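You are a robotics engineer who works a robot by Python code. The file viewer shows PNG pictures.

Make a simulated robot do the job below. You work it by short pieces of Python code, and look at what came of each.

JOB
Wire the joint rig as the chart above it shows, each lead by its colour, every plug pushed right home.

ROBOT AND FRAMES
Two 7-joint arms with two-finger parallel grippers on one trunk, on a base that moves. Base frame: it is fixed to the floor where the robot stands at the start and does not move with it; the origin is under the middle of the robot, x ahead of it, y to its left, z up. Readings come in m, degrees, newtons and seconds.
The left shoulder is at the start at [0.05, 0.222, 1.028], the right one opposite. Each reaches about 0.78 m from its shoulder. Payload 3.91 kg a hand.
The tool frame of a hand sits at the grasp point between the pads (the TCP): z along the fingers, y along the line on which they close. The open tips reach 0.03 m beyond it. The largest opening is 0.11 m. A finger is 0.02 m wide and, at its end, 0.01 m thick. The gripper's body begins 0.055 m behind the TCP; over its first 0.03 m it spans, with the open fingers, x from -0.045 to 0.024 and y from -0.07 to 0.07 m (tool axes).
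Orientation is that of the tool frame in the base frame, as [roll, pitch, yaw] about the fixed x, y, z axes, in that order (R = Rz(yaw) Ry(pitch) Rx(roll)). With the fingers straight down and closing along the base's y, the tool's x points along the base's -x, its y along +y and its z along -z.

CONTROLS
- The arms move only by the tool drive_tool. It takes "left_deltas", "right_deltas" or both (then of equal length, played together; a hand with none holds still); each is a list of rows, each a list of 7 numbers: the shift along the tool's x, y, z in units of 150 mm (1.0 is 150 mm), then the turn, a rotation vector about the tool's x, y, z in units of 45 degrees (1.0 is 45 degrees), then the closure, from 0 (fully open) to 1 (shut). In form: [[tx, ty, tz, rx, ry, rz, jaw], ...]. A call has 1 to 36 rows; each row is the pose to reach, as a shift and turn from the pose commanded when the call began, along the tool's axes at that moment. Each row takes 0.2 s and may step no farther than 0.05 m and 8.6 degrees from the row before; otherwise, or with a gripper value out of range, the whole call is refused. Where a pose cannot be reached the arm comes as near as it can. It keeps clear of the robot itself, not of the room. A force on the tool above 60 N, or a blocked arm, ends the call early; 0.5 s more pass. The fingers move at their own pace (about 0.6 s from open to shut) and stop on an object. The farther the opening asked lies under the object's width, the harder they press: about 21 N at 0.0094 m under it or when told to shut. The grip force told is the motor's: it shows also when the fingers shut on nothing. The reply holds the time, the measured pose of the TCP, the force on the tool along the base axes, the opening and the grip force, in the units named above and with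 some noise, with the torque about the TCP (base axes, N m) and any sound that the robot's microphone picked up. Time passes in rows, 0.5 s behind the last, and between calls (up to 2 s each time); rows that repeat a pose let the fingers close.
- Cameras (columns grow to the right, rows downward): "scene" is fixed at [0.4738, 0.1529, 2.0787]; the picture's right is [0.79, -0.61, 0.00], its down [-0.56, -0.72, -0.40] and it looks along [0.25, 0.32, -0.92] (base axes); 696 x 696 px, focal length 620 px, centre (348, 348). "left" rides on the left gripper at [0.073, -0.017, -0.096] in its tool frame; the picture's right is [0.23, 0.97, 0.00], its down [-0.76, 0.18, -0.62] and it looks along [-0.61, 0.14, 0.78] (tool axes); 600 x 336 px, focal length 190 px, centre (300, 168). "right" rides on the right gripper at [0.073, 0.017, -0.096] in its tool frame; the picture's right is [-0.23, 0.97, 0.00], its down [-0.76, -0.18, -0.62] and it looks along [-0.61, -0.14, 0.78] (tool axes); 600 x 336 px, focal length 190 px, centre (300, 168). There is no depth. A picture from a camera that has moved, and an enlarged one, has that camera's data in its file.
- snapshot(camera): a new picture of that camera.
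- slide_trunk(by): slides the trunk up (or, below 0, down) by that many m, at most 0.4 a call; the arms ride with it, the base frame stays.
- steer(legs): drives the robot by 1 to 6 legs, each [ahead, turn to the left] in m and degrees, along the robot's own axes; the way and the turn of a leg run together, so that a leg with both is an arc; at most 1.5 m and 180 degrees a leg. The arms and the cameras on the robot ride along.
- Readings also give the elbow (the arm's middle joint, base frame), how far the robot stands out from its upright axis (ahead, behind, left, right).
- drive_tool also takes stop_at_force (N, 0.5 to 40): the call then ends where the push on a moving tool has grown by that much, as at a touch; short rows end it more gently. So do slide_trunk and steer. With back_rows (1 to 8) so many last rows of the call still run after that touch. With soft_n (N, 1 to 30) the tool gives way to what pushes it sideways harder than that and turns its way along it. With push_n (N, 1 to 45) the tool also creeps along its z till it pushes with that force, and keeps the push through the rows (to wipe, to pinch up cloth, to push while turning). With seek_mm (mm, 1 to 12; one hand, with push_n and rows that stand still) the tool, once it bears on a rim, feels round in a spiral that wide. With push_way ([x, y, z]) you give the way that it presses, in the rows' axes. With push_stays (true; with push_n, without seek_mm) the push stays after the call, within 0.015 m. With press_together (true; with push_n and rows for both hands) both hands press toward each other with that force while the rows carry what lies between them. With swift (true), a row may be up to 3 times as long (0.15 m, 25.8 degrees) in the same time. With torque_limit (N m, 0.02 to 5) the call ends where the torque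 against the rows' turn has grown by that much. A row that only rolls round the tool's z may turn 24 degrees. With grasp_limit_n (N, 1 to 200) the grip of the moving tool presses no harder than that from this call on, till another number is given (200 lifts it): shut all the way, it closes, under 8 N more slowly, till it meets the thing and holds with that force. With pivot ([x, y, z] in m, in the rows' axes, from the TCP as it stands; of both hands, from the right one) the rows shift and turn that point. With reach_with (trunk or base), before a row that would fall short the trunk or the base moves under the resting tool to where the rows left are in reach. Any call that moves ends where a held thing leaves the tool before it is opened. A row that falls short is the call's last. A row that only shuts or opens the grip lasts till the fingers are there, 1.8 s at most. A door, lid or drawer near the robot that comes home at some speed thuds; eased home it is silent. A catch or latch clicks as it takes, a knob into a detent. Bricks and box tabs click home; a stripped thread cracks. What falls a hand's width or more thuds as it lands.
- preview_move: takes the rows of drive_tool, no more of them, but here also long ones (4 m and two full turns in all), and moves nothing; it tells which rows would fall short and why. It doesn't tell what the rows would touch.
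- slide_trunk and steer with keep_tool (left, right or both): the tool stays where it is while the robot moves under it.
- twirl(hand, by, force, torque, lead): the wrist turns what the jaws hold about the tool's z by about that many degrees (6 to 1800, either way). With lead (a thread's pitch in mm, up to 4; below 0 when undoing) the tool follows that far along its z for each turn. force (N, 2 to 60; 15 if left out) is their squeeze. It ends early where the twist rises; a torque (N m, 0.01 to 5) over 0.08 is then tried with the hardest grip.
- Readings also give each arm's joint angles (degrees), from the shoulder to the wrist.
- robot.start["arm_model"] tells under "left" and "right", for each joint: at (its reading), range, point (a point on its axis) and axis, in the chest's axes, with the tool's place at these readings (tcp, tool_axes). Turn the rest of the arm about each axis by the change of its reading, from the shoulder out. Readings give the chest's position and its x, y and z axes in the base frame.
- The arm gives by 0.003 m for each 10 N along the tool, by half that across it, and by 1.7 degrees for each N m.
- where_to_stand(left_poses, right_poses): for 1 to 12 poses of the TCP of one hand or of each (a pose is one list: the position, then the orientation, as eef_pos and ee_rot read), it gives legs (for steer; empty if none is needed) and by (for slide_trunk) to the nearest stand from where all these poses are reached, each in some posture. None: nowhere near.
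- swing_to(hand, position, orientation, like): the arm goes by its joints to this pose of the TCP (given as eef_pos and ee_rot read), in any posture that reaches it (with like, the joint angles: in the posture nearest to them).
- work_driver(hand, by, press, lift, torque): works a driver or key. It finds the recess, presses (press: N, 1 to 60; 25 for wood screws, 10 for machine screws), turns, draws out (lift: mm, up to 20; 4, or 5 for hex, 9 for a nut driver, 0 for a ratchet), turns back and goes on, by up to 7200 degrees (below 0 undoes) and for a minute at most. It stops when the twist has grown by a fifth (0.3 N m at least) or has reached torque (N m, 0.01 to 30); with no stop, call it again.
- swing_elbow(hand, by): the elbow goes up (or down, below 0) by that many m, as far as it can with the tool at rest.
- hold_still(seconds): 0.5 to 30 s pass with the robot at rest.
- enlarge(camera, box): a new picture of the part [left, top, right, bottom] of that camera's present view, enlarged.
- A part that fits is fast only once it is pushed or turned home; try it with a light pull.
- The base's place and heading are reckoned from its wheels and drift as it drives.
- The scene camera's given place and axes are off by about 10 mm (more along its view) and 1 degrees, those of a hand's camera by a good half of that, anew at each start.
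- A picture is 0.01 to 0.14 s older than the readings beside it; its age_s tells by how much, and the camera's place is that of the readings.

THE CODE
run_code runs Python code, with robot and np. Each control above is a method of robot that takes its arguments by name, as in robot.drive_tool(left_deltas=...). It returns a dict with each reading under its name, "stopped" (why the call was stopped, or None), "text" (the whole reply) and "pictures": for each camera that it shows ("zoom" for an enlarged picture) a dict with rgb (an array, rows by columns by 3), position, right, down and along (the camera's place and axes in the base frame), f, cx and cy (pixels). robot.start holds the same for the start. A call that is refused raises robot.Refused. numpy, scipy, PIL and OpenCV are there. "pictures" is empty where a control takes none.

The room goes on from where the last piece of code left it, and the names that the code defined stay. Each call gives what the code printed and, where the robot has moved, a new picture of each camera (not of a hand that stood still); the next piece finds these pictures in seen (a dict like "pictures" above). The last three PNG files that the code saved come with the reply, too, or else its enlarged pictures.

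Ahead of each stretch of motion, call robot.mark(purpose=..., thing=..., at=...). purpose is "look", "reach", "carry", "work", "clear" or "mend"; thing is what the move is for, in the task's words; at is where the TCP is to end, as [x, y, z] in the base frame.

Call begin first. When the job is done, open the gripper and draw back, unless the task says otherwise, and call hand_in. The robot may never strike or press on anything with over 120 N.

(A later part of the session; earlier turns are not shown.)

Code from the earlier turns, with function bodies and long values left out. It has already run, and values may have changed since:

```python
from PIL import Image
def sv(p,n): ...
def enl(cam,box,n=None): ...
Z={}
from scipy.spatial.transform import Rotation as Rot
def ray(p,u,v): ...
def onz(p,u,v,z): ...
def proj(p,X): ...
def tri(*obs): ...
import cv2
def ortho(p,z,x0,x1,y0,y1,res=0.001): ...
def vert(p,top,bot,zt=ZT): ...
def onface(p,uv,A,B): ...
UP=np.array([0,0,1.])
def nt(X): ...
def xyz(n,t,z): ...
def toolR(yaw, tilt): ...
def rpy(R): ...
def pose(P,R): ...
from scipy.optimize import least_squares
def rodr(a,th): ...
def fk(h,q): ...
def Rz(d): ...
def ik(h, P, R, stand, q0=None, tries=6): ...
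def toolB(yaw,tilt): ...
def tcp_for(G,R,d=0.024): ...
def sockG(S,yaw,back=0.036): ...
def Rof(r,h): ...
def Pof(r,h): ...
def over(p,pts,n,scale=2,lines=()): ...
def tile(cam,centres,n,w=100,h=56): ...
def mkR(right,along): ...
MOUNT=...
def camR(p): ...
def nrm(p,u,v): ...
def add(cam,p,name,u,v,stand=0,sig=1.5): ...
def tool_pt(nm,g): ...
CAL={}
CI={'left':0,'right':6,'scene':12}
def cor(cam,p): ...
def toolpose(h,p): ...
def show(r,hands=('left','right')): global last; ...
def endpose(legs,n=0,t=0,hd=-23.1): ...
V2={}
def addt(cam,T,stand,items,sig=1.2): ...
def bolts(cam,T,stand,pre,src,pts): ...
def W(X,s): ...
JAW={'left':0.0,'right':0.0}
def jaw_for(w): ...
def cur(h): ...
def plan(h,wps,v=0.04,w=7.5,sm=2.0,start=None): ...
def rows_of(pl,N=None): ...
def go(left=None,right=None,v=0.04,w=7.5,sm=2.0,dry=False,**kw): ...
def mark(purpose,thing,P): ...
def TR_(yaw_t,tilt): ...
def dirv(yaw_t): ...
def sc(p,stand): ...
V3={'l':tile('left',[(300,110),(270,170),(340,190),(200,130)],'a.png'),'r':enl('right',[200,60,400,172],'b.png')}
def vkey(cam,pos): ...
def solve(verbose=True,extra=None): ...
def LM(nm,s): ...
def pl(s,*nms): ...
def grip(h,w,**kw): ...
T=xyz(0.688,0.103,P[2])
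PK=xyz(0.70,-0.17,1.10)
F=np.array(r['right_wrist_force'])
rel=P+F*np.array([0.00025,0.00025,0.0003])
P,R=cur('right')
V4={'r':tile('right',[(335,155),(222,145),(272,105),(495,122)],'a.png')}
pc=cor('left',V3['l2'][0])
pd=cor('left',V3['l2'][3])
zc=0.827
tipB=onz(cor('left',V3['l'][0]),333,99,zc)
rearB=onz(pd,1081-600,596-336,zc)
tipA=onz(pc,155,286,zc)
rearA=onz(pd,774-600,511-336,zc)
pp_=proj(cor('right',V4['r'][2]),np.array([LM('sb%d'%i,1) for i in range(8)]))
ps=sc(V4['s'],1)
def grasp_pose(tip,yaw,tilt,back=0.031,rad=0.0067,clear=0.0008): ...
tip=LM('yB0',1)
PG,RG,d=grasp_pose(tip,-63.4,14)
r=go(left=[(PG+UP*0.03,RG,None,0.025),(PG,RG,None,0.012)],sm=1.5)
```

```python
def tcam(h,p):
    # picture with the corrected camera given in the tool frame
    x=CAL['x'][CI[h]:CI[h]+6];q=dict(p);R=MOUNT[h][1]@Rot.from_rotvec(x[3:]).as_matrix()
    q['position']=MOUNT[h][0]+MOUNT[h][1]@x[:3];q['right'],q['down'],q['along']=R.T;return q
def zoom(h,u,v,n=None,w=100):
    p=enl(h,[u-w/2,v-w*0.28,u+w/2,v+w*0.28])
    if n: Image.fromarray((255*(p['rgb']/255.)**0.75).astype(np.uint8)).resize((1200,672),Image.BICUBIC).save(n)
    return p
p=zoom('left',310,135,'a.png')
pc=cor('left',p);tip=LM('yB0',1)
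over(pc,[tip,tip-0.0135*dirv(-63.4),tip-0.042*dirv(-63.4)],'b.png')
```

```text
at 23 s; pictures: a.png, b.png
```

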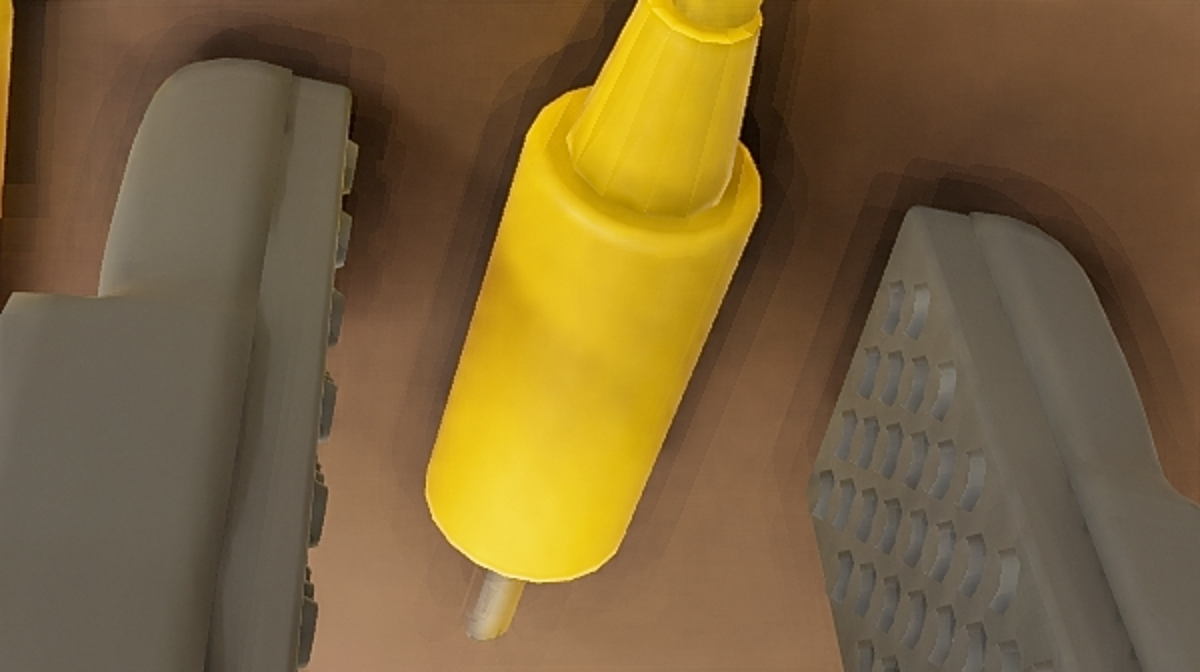

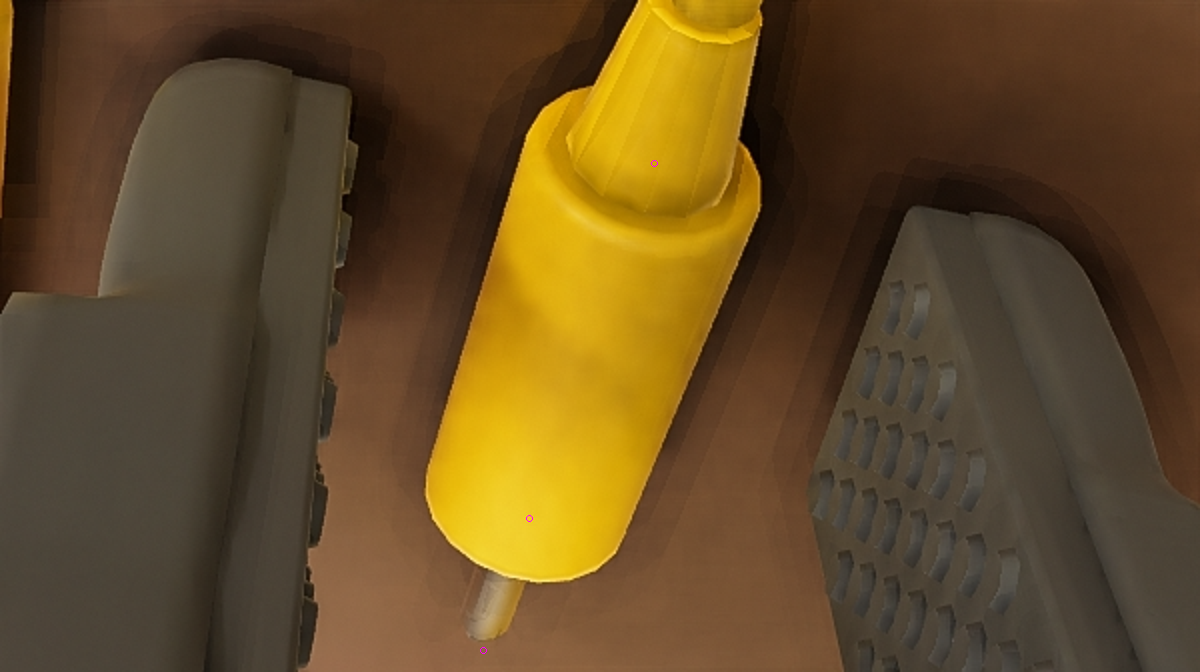

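```python
def frame_from(ax):
    ax=ax/np.linalg.norm(ax);y=np.array([0,1.,0]);y=y-ax*(ax@y);y/=np.linalg.norm(y);return ax,y,np.cross(ax,y)
def axis_of(pitch,yaw):
    # in the tool frame: pitch = angle of the plug's axis from -x toward +z
    a,b=np.radians(pitch),np.radians(yaw);return np.array([-np.cos(a)*np.cos(b),np.sin(b),np.sin(a)*np.cos(b)])
ANG=np.linspace(0,2*np.pi,48,endpoint=False)
def cyl(tip,ax,prof):
    a,y,z=frame_from(ax);return np.vstack([tip-a*s+r*(np.outer(np.cos(ANG),y)+np.outer(np.sin(ANG),z)) for s,r in prof])
def hull(p,X): return cv2.convexHull(proj(p,X).astype(np.float32))
def hd(H,pts): return np.array([cv2.pointPolygonTest(H,(float(u),float(v)),True) for u,v in pts])
YEL=dict(body=[(0.0135,0.0059),(0.0143,0.00665),(0.0413,0.00665),(0.0421,0.0059)],pin=[(0,0.001),(0.0015,0.00175),(0.0135,0.00175)],rel=[(0.0421,0.0043),(0.0515,0.0028)])
def fitplug(p,M,obs,x0,sig):
    def res(x):
        ax=axis_of(x[3],x[4]);out=[(x-x0)/sig]
        for k,pts in obs.items(): out.append(hd(hull(p,cyl(x[:3]/1000,ax,M[k])),pts))
        return np.concatenate(out)
    o=least_squares(res,np.array(x0,float)+0.01,diff_step=None,jac=lambda x:np.stack([(res(x+e*0.05)-res(x-e*0.05))/0.1 for e in np.eye(5)],1))
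    print('fit',o.x,'sd',np.sqrt(np.diag(np.linalg.inv(o.jac.T@o.jac))),'res',np.round(o.fun[5:],1));return o.x
def drawplug(p,M,x,n,extra=()):
    im=cv2.resize((255*(p['rgb']/255.)**0.75).astype(np.uint8),None,fx=2,fy=2,interpolation=cv2.INTER_CUBIC)
    for k in M: cv2.polylines(im,[np.round(hull(p,cyl(x[:3]/1000,axis_of(x[3],x[4]),M[k]))*2).astype(np.int32)],True,(255,0,255),1)
    for X in extra: cv2.polylines(im,[np.round(proj(p,X)*2).astype(np.int32)],True,(0,255,255),1)
    Image.fromarray(im).save(n)
pt=tcam('left',p);P,R=cur('left');x0=np.r_[R.T@(tip-P)*1000,14.3,0];print(x0)
obs=dict(body=np.array([(527,137),(428,480),(477,310),(757,213),(617,548),(688,378),(432,515),(480,567),(540,582),(590,572),(556,97),(590,87),(748,150),(761,185)])/2,pin=np.array([(466,628),(487,639),(508,628),(486,573),(525,582)])/2)
xg=fitplug(pt,YEL,obs,x0,np.array([3,3,3,1,2]));drawplug(pt,YEL,xg,'a.png')
Tw=P+R@xg[:3]/1000;print('tip world',nt(Tw),'finger low corner',(P+R@[0.01,0,0.03])[2],'axis',R@axis_of(*xg[3:]))
# socket plate size from earlier views
def rect(p,C,yaw,half=0.02,res=0.0001):
    a=np.arange(-half,half,res);Y,Zz=np.meshgrid(-a,-a);X=C+Y[...,None]*dirv(yaw+90)+Zz[...,None]*UP
    uv=proj(p,X).astype(np.float32);return cv2.remap(p['rgb'].astype(np.uint8),uv[...,0]-.5,uv[...,1]-.5,cv2.INTER_CUBIC)
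Image.fromarray(np.vstack([np.hstack([rect(cor('left',V3['l2'][1]),LM('rel_s',1),1.3),rect(cor('right',V3['r2'][0]),LM('rel_s',1),1.3),rect(cor('right',V4['r'][0]),LM('c_stop',1),-2.6)]),
 np.hstack([rect(cor('right',V4['r'][0]),LM('c_bus',1),-2.6),rect(cor('right',V4['r'][0]),LM('c_24',1),-2.6),rect(cor('left',V2['l'][1]),LM('el_in',1),0)])])).save('b.png')
```

```text
[-29.4152   0.0065  34.4755  14.3      0.    ]
fit [-29.9397   0.073   37.2923  15.5958  -0.0183] sd [0.2919 0.0862 0.3446 0.4519 0.1658] res [ 1.5  0.8  1.6  1.2  1.4  1.9 -1.2 -2.8 -1.5 -0.2 -0.8 -0.3 -1.3  0.   0.2  2.4  1.4  5.2  1.4]
tip world [0.7652 0.2853 0.8243] finger low corner 0.8214213672665708 axis [ 0.7646 -0.6442 -0.021 ]
at 23 s; pictures: a.png, b.png
```

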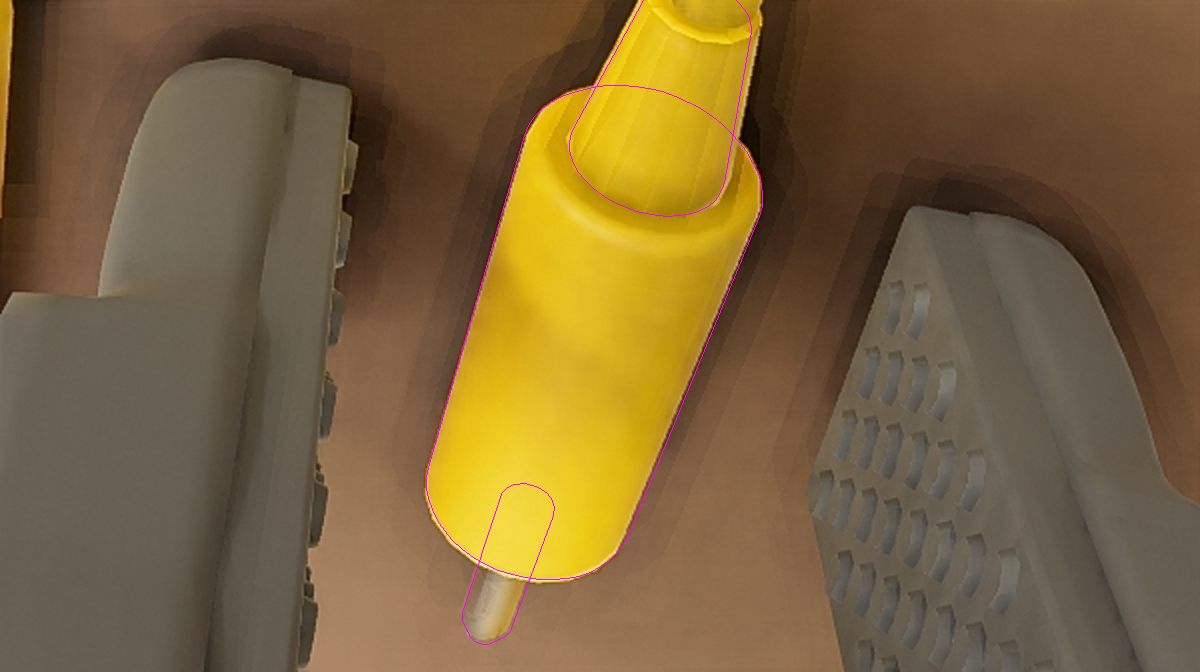

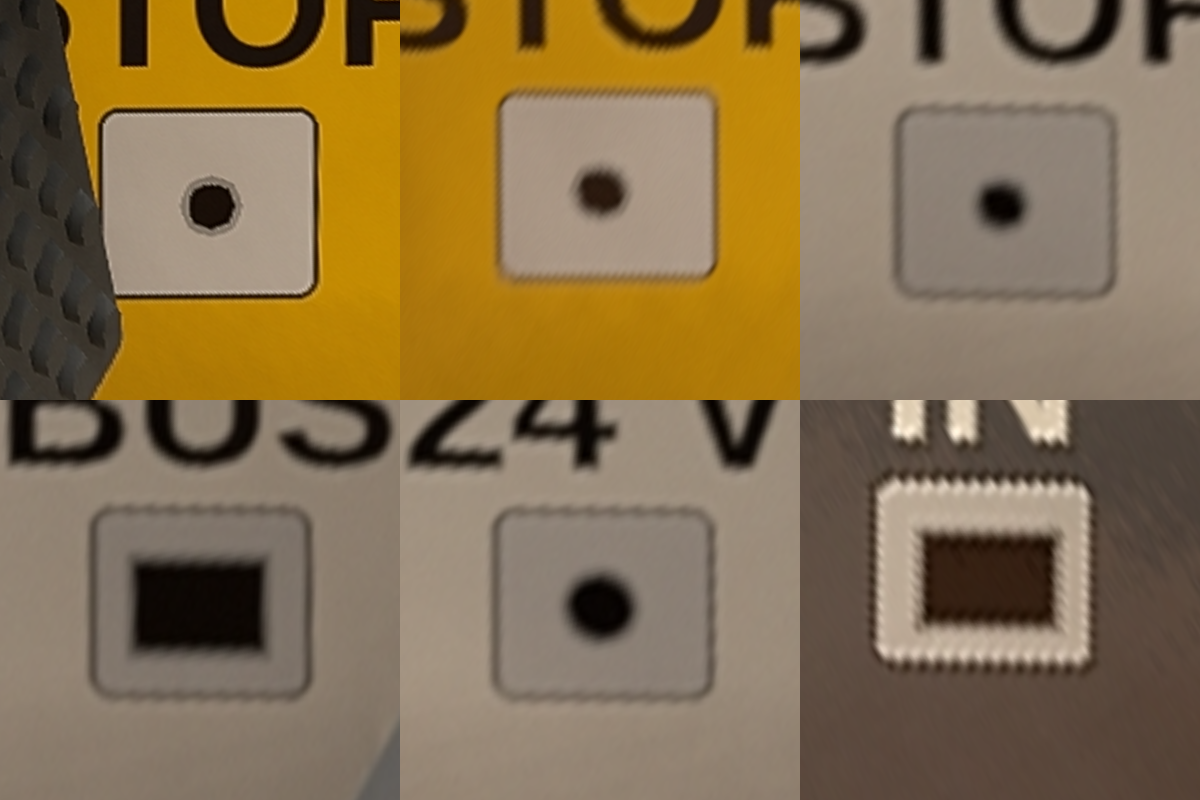

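```python
def ymodel(Lp,Lb): return dict(body=[(Lp,0.0059),(Lp+0.0006,0.0065),(Lp+Lb-0.0006,0.0065),(Lp+Lb,0.0059)],pin=[(0,0.001),(0.0012,0.00165),(Lp,0.00165)],rel=[(Lp+Lb,0.0043),(Lp+Lb+0.0095,0.0028)])
for Lp,Lb in [(0.013,0.028),(0.0125,0.0285),(0.013,0.029),(0.012,0.028)]:
    xx=fitplug(pt,ymodel(Lp,Lb),obs,x0,np.array([3,3,3,0.3,2]));print(Lp,Lb,nt(P+R@xx[:3]/1000))
mark('reach','yellow lead, first plug',P)
r=grip('left',0.0)
p1=zoom('left',310,135,'a.png')
```

```text
fit [-28.6636  -0.1972  35.474   14.5578  -0.1877] sd [0.2144 0.0824 0.3118 0.2606 0.149 ] res [ 0.6  0.5  0.8  0.3  1.2  1.2 -1.1 -2.5 -1.2 -0.  -0.5 -0.  -1.  -0.1  0.4  2.6  1.1  4.5  1. ]
0.013 0.028 [0.7642 0.2867 0.8257]
fit [-28.998   -0.0573  36.2702  14.37    -0.2392] sd [0.2169 0.0832 0.3153 0.2596 0.1511] res [ 0.1  0.2  0.3 -0.2  1.2  0.8 -0.5 -1.5 -0.3  0.5 -0.3  0.3 -0.7 -0.1 -0.8  1.3  0.9  4.4  0.9]
0.0125 0.0285 [0.7646 0.2863 0.825 ]
fit [-30.2613   0.1681  37.7088  14.6953  -0.1688] sd [0.22   0.0837 0.3192 0.2609 0.1483] res [-0.5 -0.3 -0.2 -0.7  0.7  0.3 -0.8 -1.6 -0.4  0.2 -0.2  0.6 -0.4 -0.2  0.3  2.5  0.9  4.3  0.7]
0.013 0.029 [0.7655 0.285  0.824 ]
fit [-27.7274  -0.284   34.8108  14.0221  -0.3101] sd [0.212  0.0825 0.3111 0.2579 0.155 ] res [ 0.6  0.8  0.9  0.3  1.7  1.3 -0.1 -1.4 -0.1  0.9 -0.4 -0.  -1.   0.  -1.7 -0.   0.7  4.5  1. ]
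0.012 0.028 [0.7637 0.2876 0.8261]
t 23.7 stopped: None base [0.2594, 0.1398, 22.7] chest z 1.1251
  left ntz [0.7482 0.3178 0.8542] rot [179.8, 14.5, 139.9] F [-0.1, -0.1, -0.2] T [-0.01, 0.02, -0.01] open 0.0118 20.8 q [-61.5, 129.0, 31.7, 99.2, 115.4, -41.3, -36.1]
  extra {'left_mean force': [-0.13, -0.25, 0.04], 'right_mean force': [-0.01, -0.38, 0.1], "left joints allow a turn about the tool's z of": [140.0, -230.0]}
at 24 s; pictures: scene, left, a.png
```

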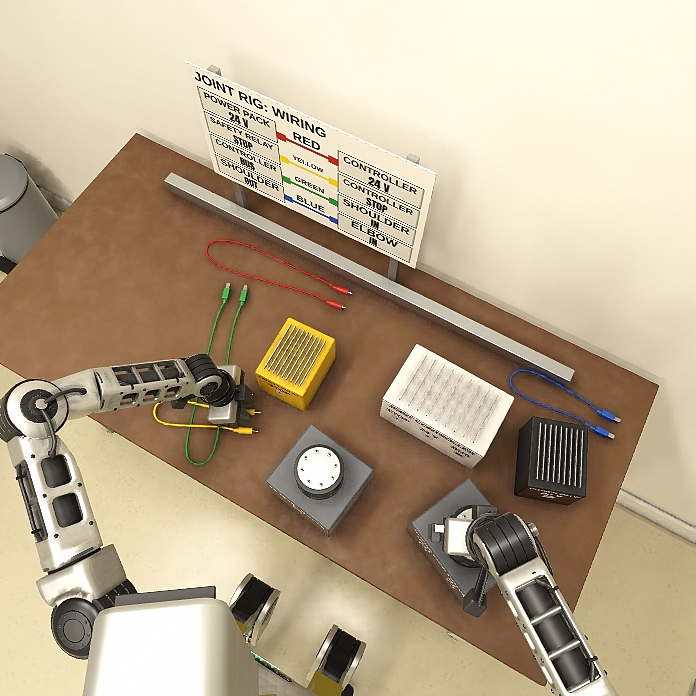

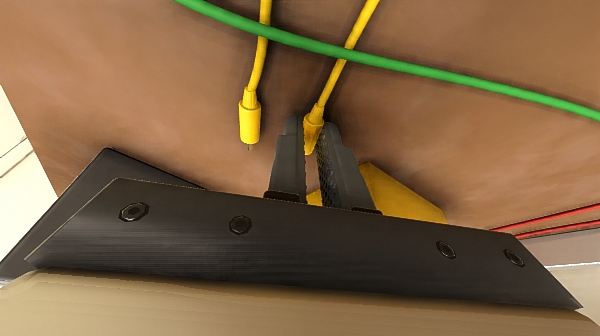

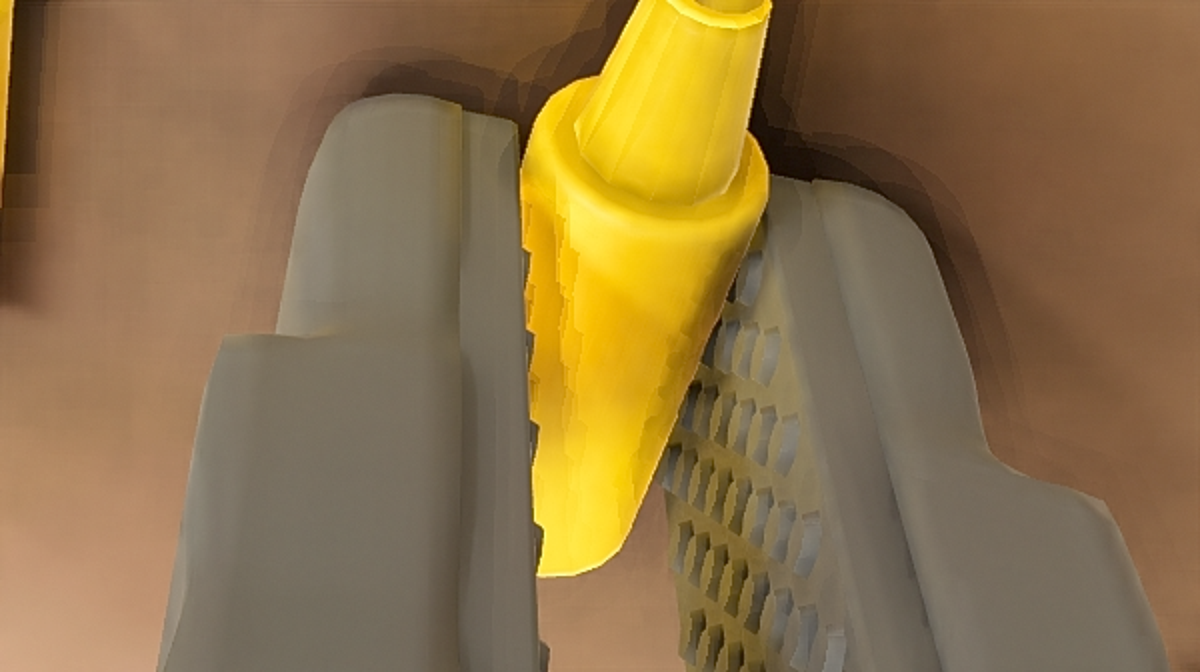

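```python
YEL=ymodel(0.0125,0.028)
obs=dict(body=np.array([(533,130),(560,90),(595,77),(757,140),(769,185),(755,235),(700,360),(622,548),(595,569),(550,576)])/2)
xg=fitplug(tcam('left',p1),YEL,obs,np.array([-28,0,35,14.3,0]),np.array([2,.5,1,1.,.7]))
def hold_pose(S,yaw,x,gap,side=0,up=0,roll=0):
    # tool pose that puts the held plug's tip 'gap' before socket S, its axis along yaw
    a,y,z=frame_from(axis_of(x[3],x[4]));A=np.stack([a,y,z],1)
    wa=dirv(yaw);wy=dirv(yaw+90);B=np.stack([wa,wy,np.cross(wa,wy)],1)@Rot.from_euler('x',roll,degrees=True).as_matrix()
    R=B@A.T;return np.asarray(S)-wa*gap+wy*side+UP*up-R@x[:3]/1000,R
SR=LM('rel_s',1);YR=1.4
P1,R1=hold_pose(SR,YR,xg,0.018,side=0.046);print(nt(P1),rpy(R1))
mark('carry','yellow plug to the safety relay STOP socket',hold_pose(SR,YR,xg,0.0)[0])
P,R=cur('left')
r=go(left=[(P+UP*0.025,None,None,0.02),(P1,R1,None)],w=7)
p1=zoom('left',310,135,'a.png');uv=proj(cor('left',seen['left'] if False else robot.snapshot(camera='left')['pictures']['left']),SR);print(uv)
p2=zoom('left',*uv,'b.png')
```

```text
fit [-27.4575  -0.1172  34.5846  13.89    -0.4106] sd [0.3532 0.2253 0.4172 0.7656 0.3352] res [ 0.2  0.3 -0.  -1.1  0.8 -0.6  1.2  0.3 -0.4 -0.4]
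[0.7562 0.3075 0.8973] [np.float64(-180.0), np.float64(13.890027744212475), np.float64(-155.0893983188175)]
t 26.7 stopped: None base [0.2594, 0.1398, 22.7] chest z 1.1246
  left ntz [0.7551 0.3106 0.8979] rot [179.8, 13.7, -155.2] F [0.4, 0.8, -0.3] T [-0.01, -0.01, -0.01] open 0.0118 21.3 q [-51.0, 136.2, 27.7, 108.3, 96.5, -43.9, 53.4]
  extra {"left joints allow a turn about the tool's z of": [220.0, -120.0]}
   err left [-0.236   1.8607 -0.4739] [-0.0231  0.2946 -0.0676]
[239.8674 163.6236]
at 27 s; pictures: scene, left, a.png, b.png
```

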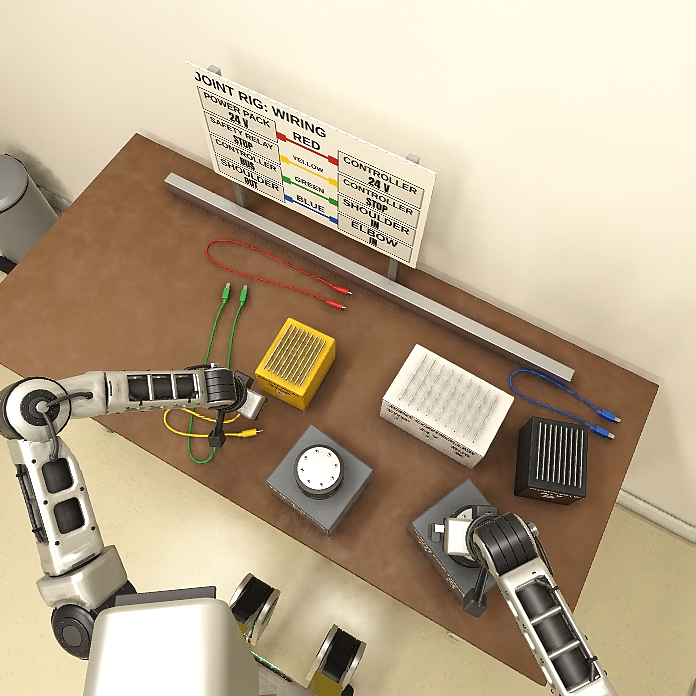

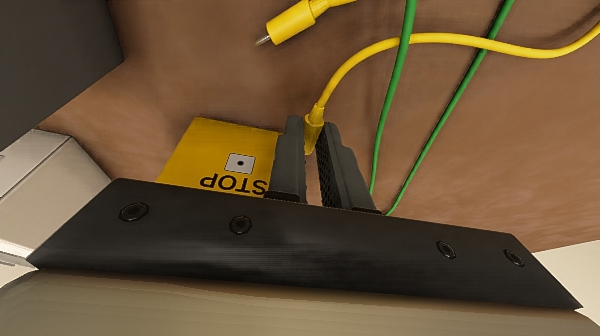

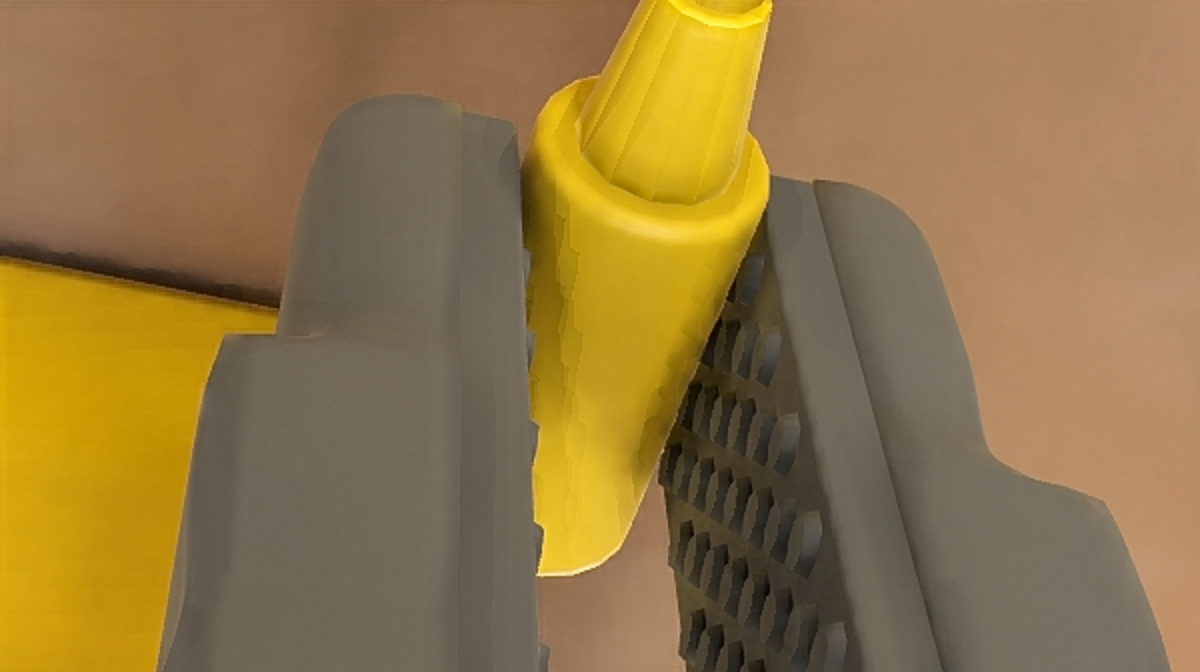

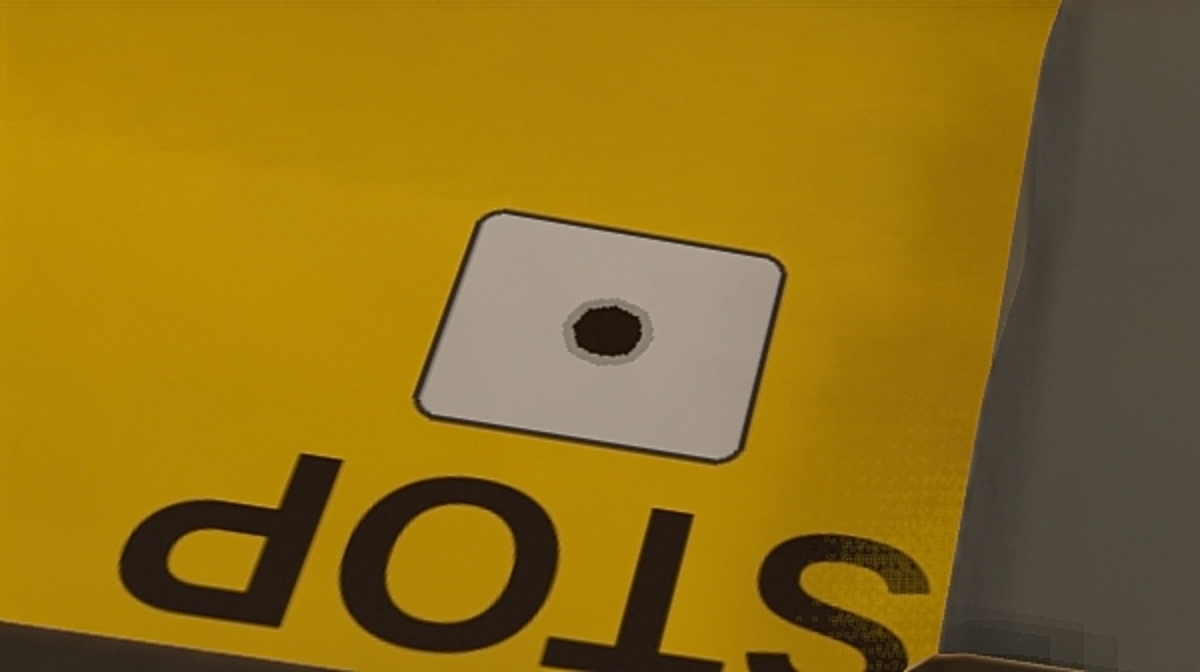

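```python
def plate(C,yaw,w=0.022,h=0.019,rc=0.002):
    pts=[]
    for sy,sz,a0 in [(1,1,0),(-1,1,90),(-1,-1,180),(1,-1,270)]:
        for a in np.radians(a0+np.array([0,30,60,90])): pts.append(C+dirv(yaw+90)*(sy*(w/2-rc)+rc*np.cos(a))+UP*(sz*(h/2-rc)+rc*np.sin(a)))
    return np.array(pts)
def fitplate(pc,pts,C0,yaw,hole=None,sd=(2,2,2),w=0.022,h=0.019,wt=1.0):
    B=np.stack([dirv(yaw),dirv(yaw+90),UP],1)
    def res(x):
        C=C0+B@x/1000;out=[x/np.array(sd),wt*hd(hull(pc,plate(C,yaw,w,h)),pts)]
        if hole is not None: out.append((proj(pc,C)-hole)*1.5)
        return np.concatenate(out)
    o=least_squares(res,np.zeros(3),jac=lambda x:np.stack([(res(x+e*0.05)-res(x-e*0.05))/0.1 for e in np.eye(3)],1))
    print('plate shift',o.x,'sd',np.sqrt(np.diag(np.linalg.inv(o.jac.T@o.jac))),'res',np.round(o.fun[3:],1));return C0+B@o.x/1000
pc=cor('left',p2)
S=fitplate(pc,np.array([(520,210),(760,253),(785,290),(748,440),(440,421),(705,463),(473,232),(415,390)])/2,SR,YR,hole=np.array([608,331])/2)
add('left',p2,'rel_s',304,165.5,1,1.5)
P2,R2=hold_pose(S,YR,xg,0.004)
r=go(left=[(hold_pose(S,YR,xg,0.013,side=0.008)[0],R2,None),(P2,R2,None,0.008)],v=0.02,sm=1.5)
def chk(h,M,x,S,yaw,n='a.png',u=None,v=150,w=0.022):
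    p=zoom(h,u or (310 if h=='left' else 295),v);P,R=toolpose(h,p)
    drawplug(tcam(h,p),M,x,n,[(np.vstack([plate(S,yaw)])-P)@R,(plate(S,yaw,0.0045,0.0045,0.002)-P)@R]);return p
p3=chk('left',YEL,xg,S,YR)
```

```text
plate shift [ 0.0736  0.4767 -0.5161] sd [0.6223 0.1352 0.4648] res [ 0.   0.7 -0.1 -0.1 -0.4 -0.2  0.3  0.1  0.2  1. ]
t 28.2 stopped: None base [0.2593, 0.1398, 22.7] chest z 1.1264
  left ntz [0.7714 0.263  0.8968] rot [179.9, 14.4, -155.3] F [0.2, -0.3, -0.6] T [-0.02, 0.04, -0.03] open 0.0118 21.4 q [-56.7, 141.9, 35.2, 105.8, 95.0, -45.8, 60.0]
  extra {"left joints allow a turn about the tool's z of": [230.0, -110.0]}
   err left [ 0.5118  0.1549 -0.3669] [ 0.1501 -0.2413 -0.2086]
at 28 s; pictures: scene, left, a.png
```

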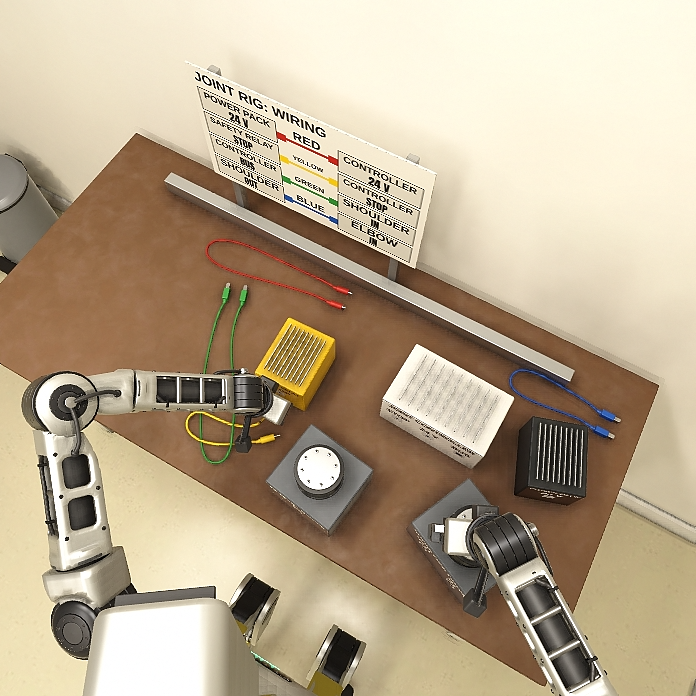

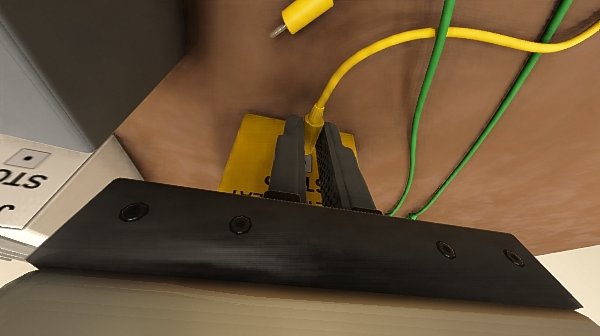

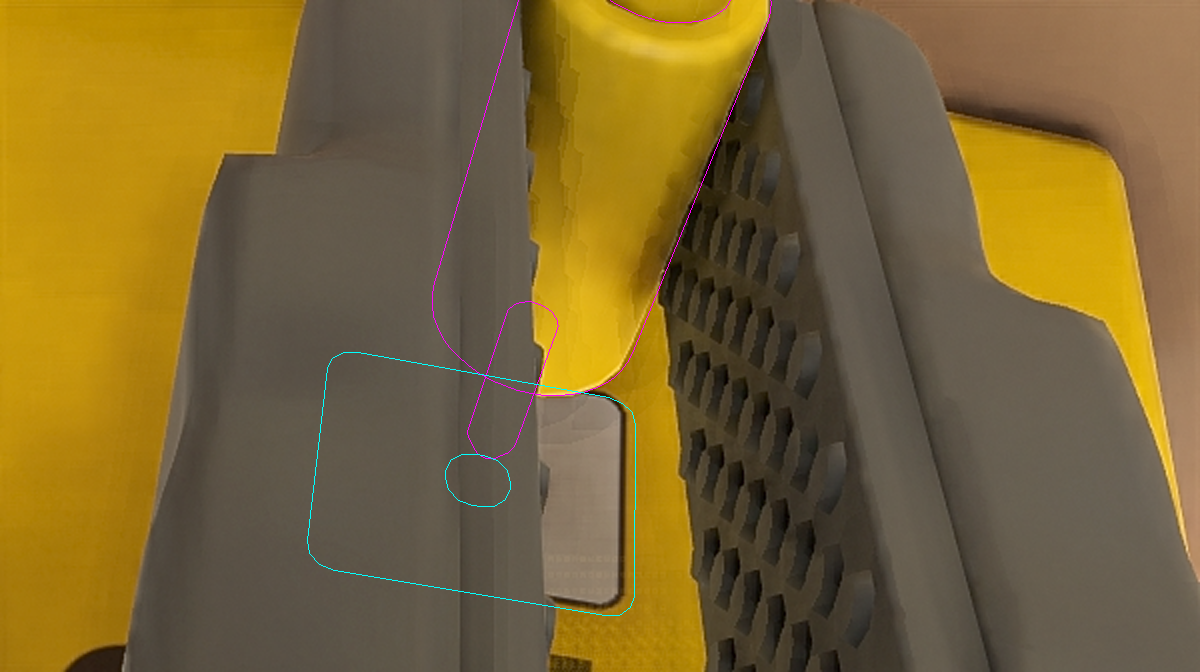

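```python
S=fitplate(cor('left',p3),np.array([(625,420),(623,585),(560,602),(600,608),(605,392)])/2,S,YR,sd=(0.7,1,0.7))
def tipw(h,x):
    P,R=cur(h);return P+R@x[:3]/1000,R@axis_of(x[3],x[4])
def offs(h,x,S,yaw):
    T,a=tipw(h,x);d=T-S;o=np.array([d@dirv(yaw),d@dirv(yaw+90),d[2]])*1000;print('tip-socket (along,side,up) mm',o,'axis yaw,pitch',np.degrees(np.arctan2(a@dirv(yaw+90),a@dirv(yaw))),np.degrees(np.arcsin(a[2])));return o
o=offs('left',xg,S,YR)
P,R=cur('left');Pa=P-dirv(YR+90)*o[1]/1000-UP*o[2]/1000+dirv(YR)*0.001
Pe=Pa+dirv(YR)*(-o[0]/1000-0.001+0.0125+0.004)
mark('work','yellow plug into the safety relay STOP socket',Pe)
r=go(left=[(Pa,R,None,0.002),(Pe,R,None,0.002)],sm=1,stop_at_force=12);print(r['text'][-600:])
o=offs('left',xg,S,YR);p4=chk('left',YEL,xg,S,YR,v=140)
```

```text
plate shift [-0.2469 -0.8091 -0.2872] sd [0.5133 0.1696 0.4092] res [ 0.1  0.1  0.1 -0.3 -0.4]
tip-socket (along,side,up) mm [-3.1065  0.8583  0.0937] axis yaw,pitch -0.20456005148788167 0.2816696344157286
t 31.6 stopped: stopped in row 12 (left hand): the force on the tool changed by as much as was asked; the commanded pose now lies on the row's line, as far along as the tool got base [0.2594, 0.1398, 22.7] chest z 1.1263
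  left ntz [0.7852 0.2631 0.8963] rot [179.6, 13.9, -155.0] F [-2.9, -0.5, -0.1] T [0.02, 0.09, 0.02] open 0.0118 20.7 q [-58.4, 143.3, 36.4, 101.8, 97.7, -46.7, 57.3]
  extra {"left joints allow a turn about the tool's z of": [230.0, -110.0], 'stopped in row 12 (left hand)': "the force on the tool changed by as much as was asked; the commanded pose now lies on the row's line, as far along as the tool got"}
   err left [-6.0024  0.087   1.2001] [0.0612 0.408  0.439 ]
.2
right_joint angles: [139.7, 48.4, -119.1, 110.5, 117.5, -81.1, 29.2]
right_elbow: [0.6073, -0.1818, 1.2831]
left joints allow a turn about the tool's z of: [230.0, -110.0]
trunk travel left (down, up): [-0.368, 0.115]
robot x, y, heading: [0.2594, 0.1398, 22.7]
stands out: [0.523, 0.293, 0.465, 0.504]
chest position: [0.2562, 0.1416, 1.1263]
chest axes: [[0.9207, 0.3903, 0.0004], [-0.3903, 0.9207, -0.0001], [-0.0004, -0.0001, 1.0]]
stopped in row 12 (left hand): the force on the tool changed by as much as was asked; the commanded pose now lies on the row's line, as far along as the tool got
tip-socket (along,side,up) mm [10.3373  0.6074  0.9896] axis yaw,pitch 0.2339854672525141 -0.06418507614803184
at 32 s; pictures: scene, left, a.png
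```

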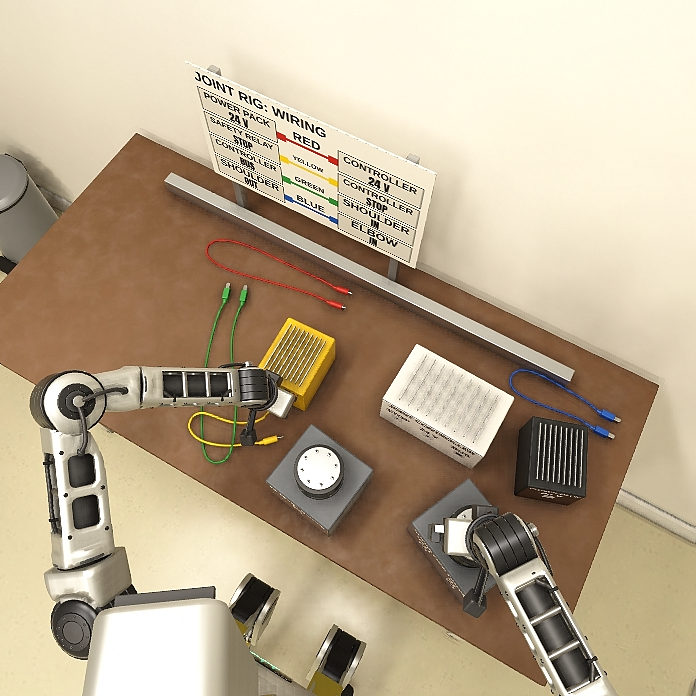

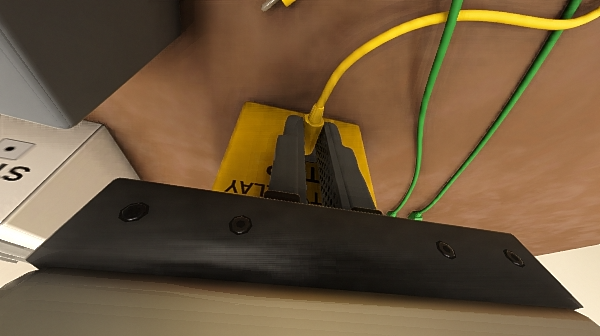

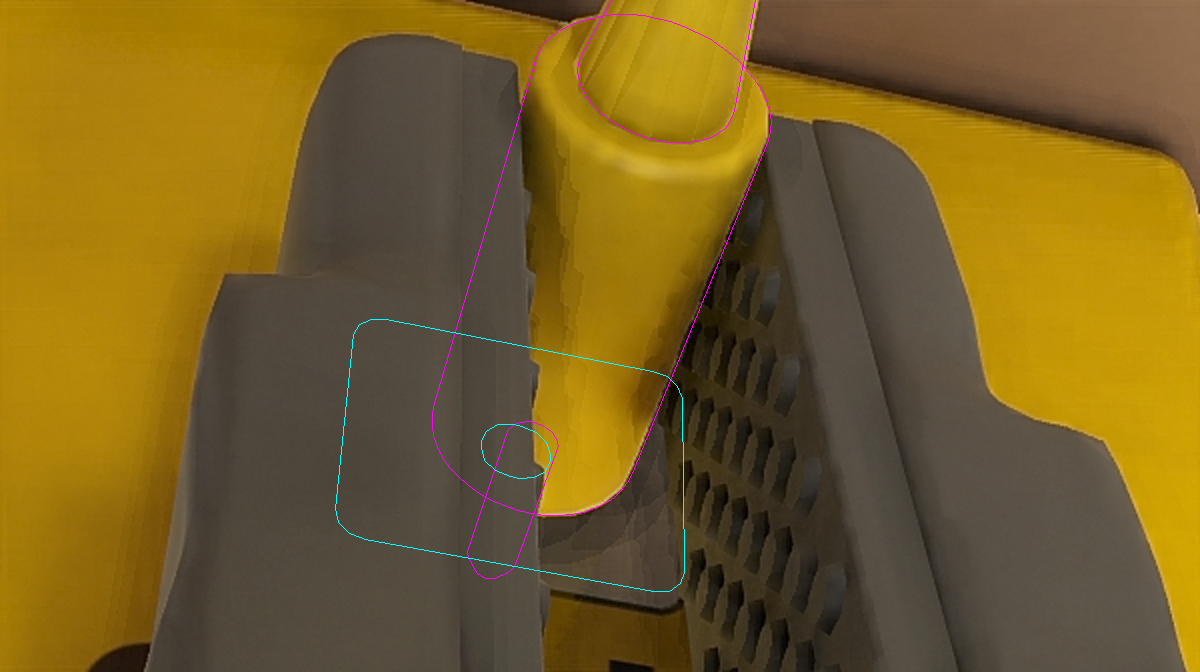

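```python
sb=enl('scene',[225,310,345,440])
Image.fromarray(np.hstack([Z['s2']['rgb'],sb['rgb']]).astype(np.uint8)).save('a.png')
T,a=tipw('left',xg)
S2=fitplate(cor('left',p4),np.array([(560,598),(600,604),(650,613),(675,608)])/2,T-a*0.0125,YR,sd=(4,0.3,0.1))
zoom('left',310,165,'b.png',w=160);
```

```text
plate shift [ 3.0904 -0.2804 -0.0088] sd [0.1603 0.166  0.0995] res [-0.5  0.1  0.   0.6]
at 32 s; pictures: a.png, b.png
```

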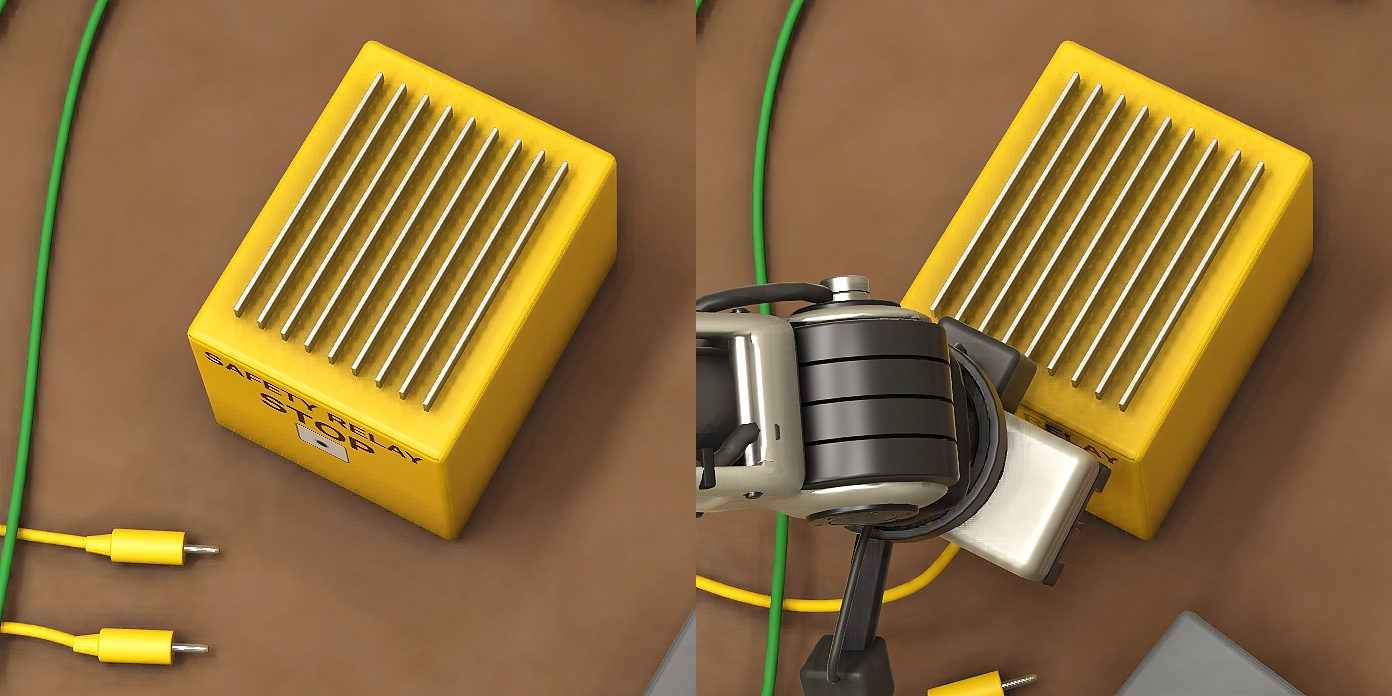

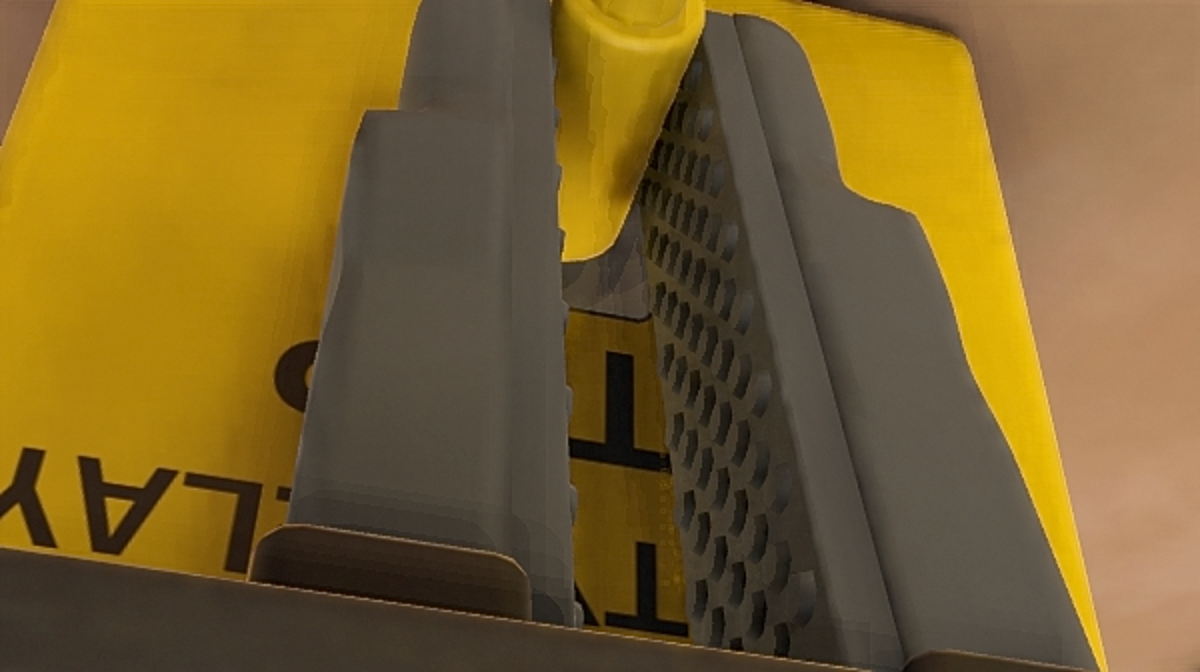

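```python
P,R=cur('left');Pb=P.copy()
r=go(left=[(P+dirv(YR)*0.008,R,None,0.0015)],sm=1,stop_at_force=19);print(r['text'][-300:])
o=offs('left',xg,S,YR);p4=chk('left',YEL,xg,S,YR,v=140)
sb=enl('scene',[225,310,345,440])
Image.fromarray(np.hstack([Z['s2']['rgb'],sb['rgb']]).astype(np.uint8)).save('b.png')
```

```text
t 33.3 stopped: None base [0.2593, 0.1398, 22.7] chest z 1.1253
  left ntz [0.7886 0.2628 0.8973] rot [179.7, 13.3, -154.9] F [-10.2, -4.4, 0.9] T [-0.09, 0.24, 0.0] open 0.0118 20.9 q [-59.2, 143.7, 37.1, 100.0, 99.4, -47.4, 55.4]
  extra {"left joints allow a turn about the tool's z of": [230.0, -110.0], 'heard': 'snap'}
   err left [-4.1637  1.7094 -0.1039] [-0.1624  0.5581 -0.0209]
tool's z of: [230.0, -110.0]
trunk travel left (down, up): [-0.368, 0.115]
robot x, y, heading: [0.2593, 0.1398, 22.7]
stands out: [0.528, 0.293, 0.463, 0.504]
chest position: [0.2549, 0.1412, 1.1253]
chest axes: [[0.9206, 0.3905, 0.0012], [-0.3905, 0.9206, 0.0], [-0.0011, -0.0004, 1.0]]
heard: snap
tip-socket (along,side,up) mm [13.9438  2.445   0.5371] axis yaw,pitch 0.21358024427818756 -0.639063460330925
at 33 s; pictures: scene, left, a.png, b.png
```

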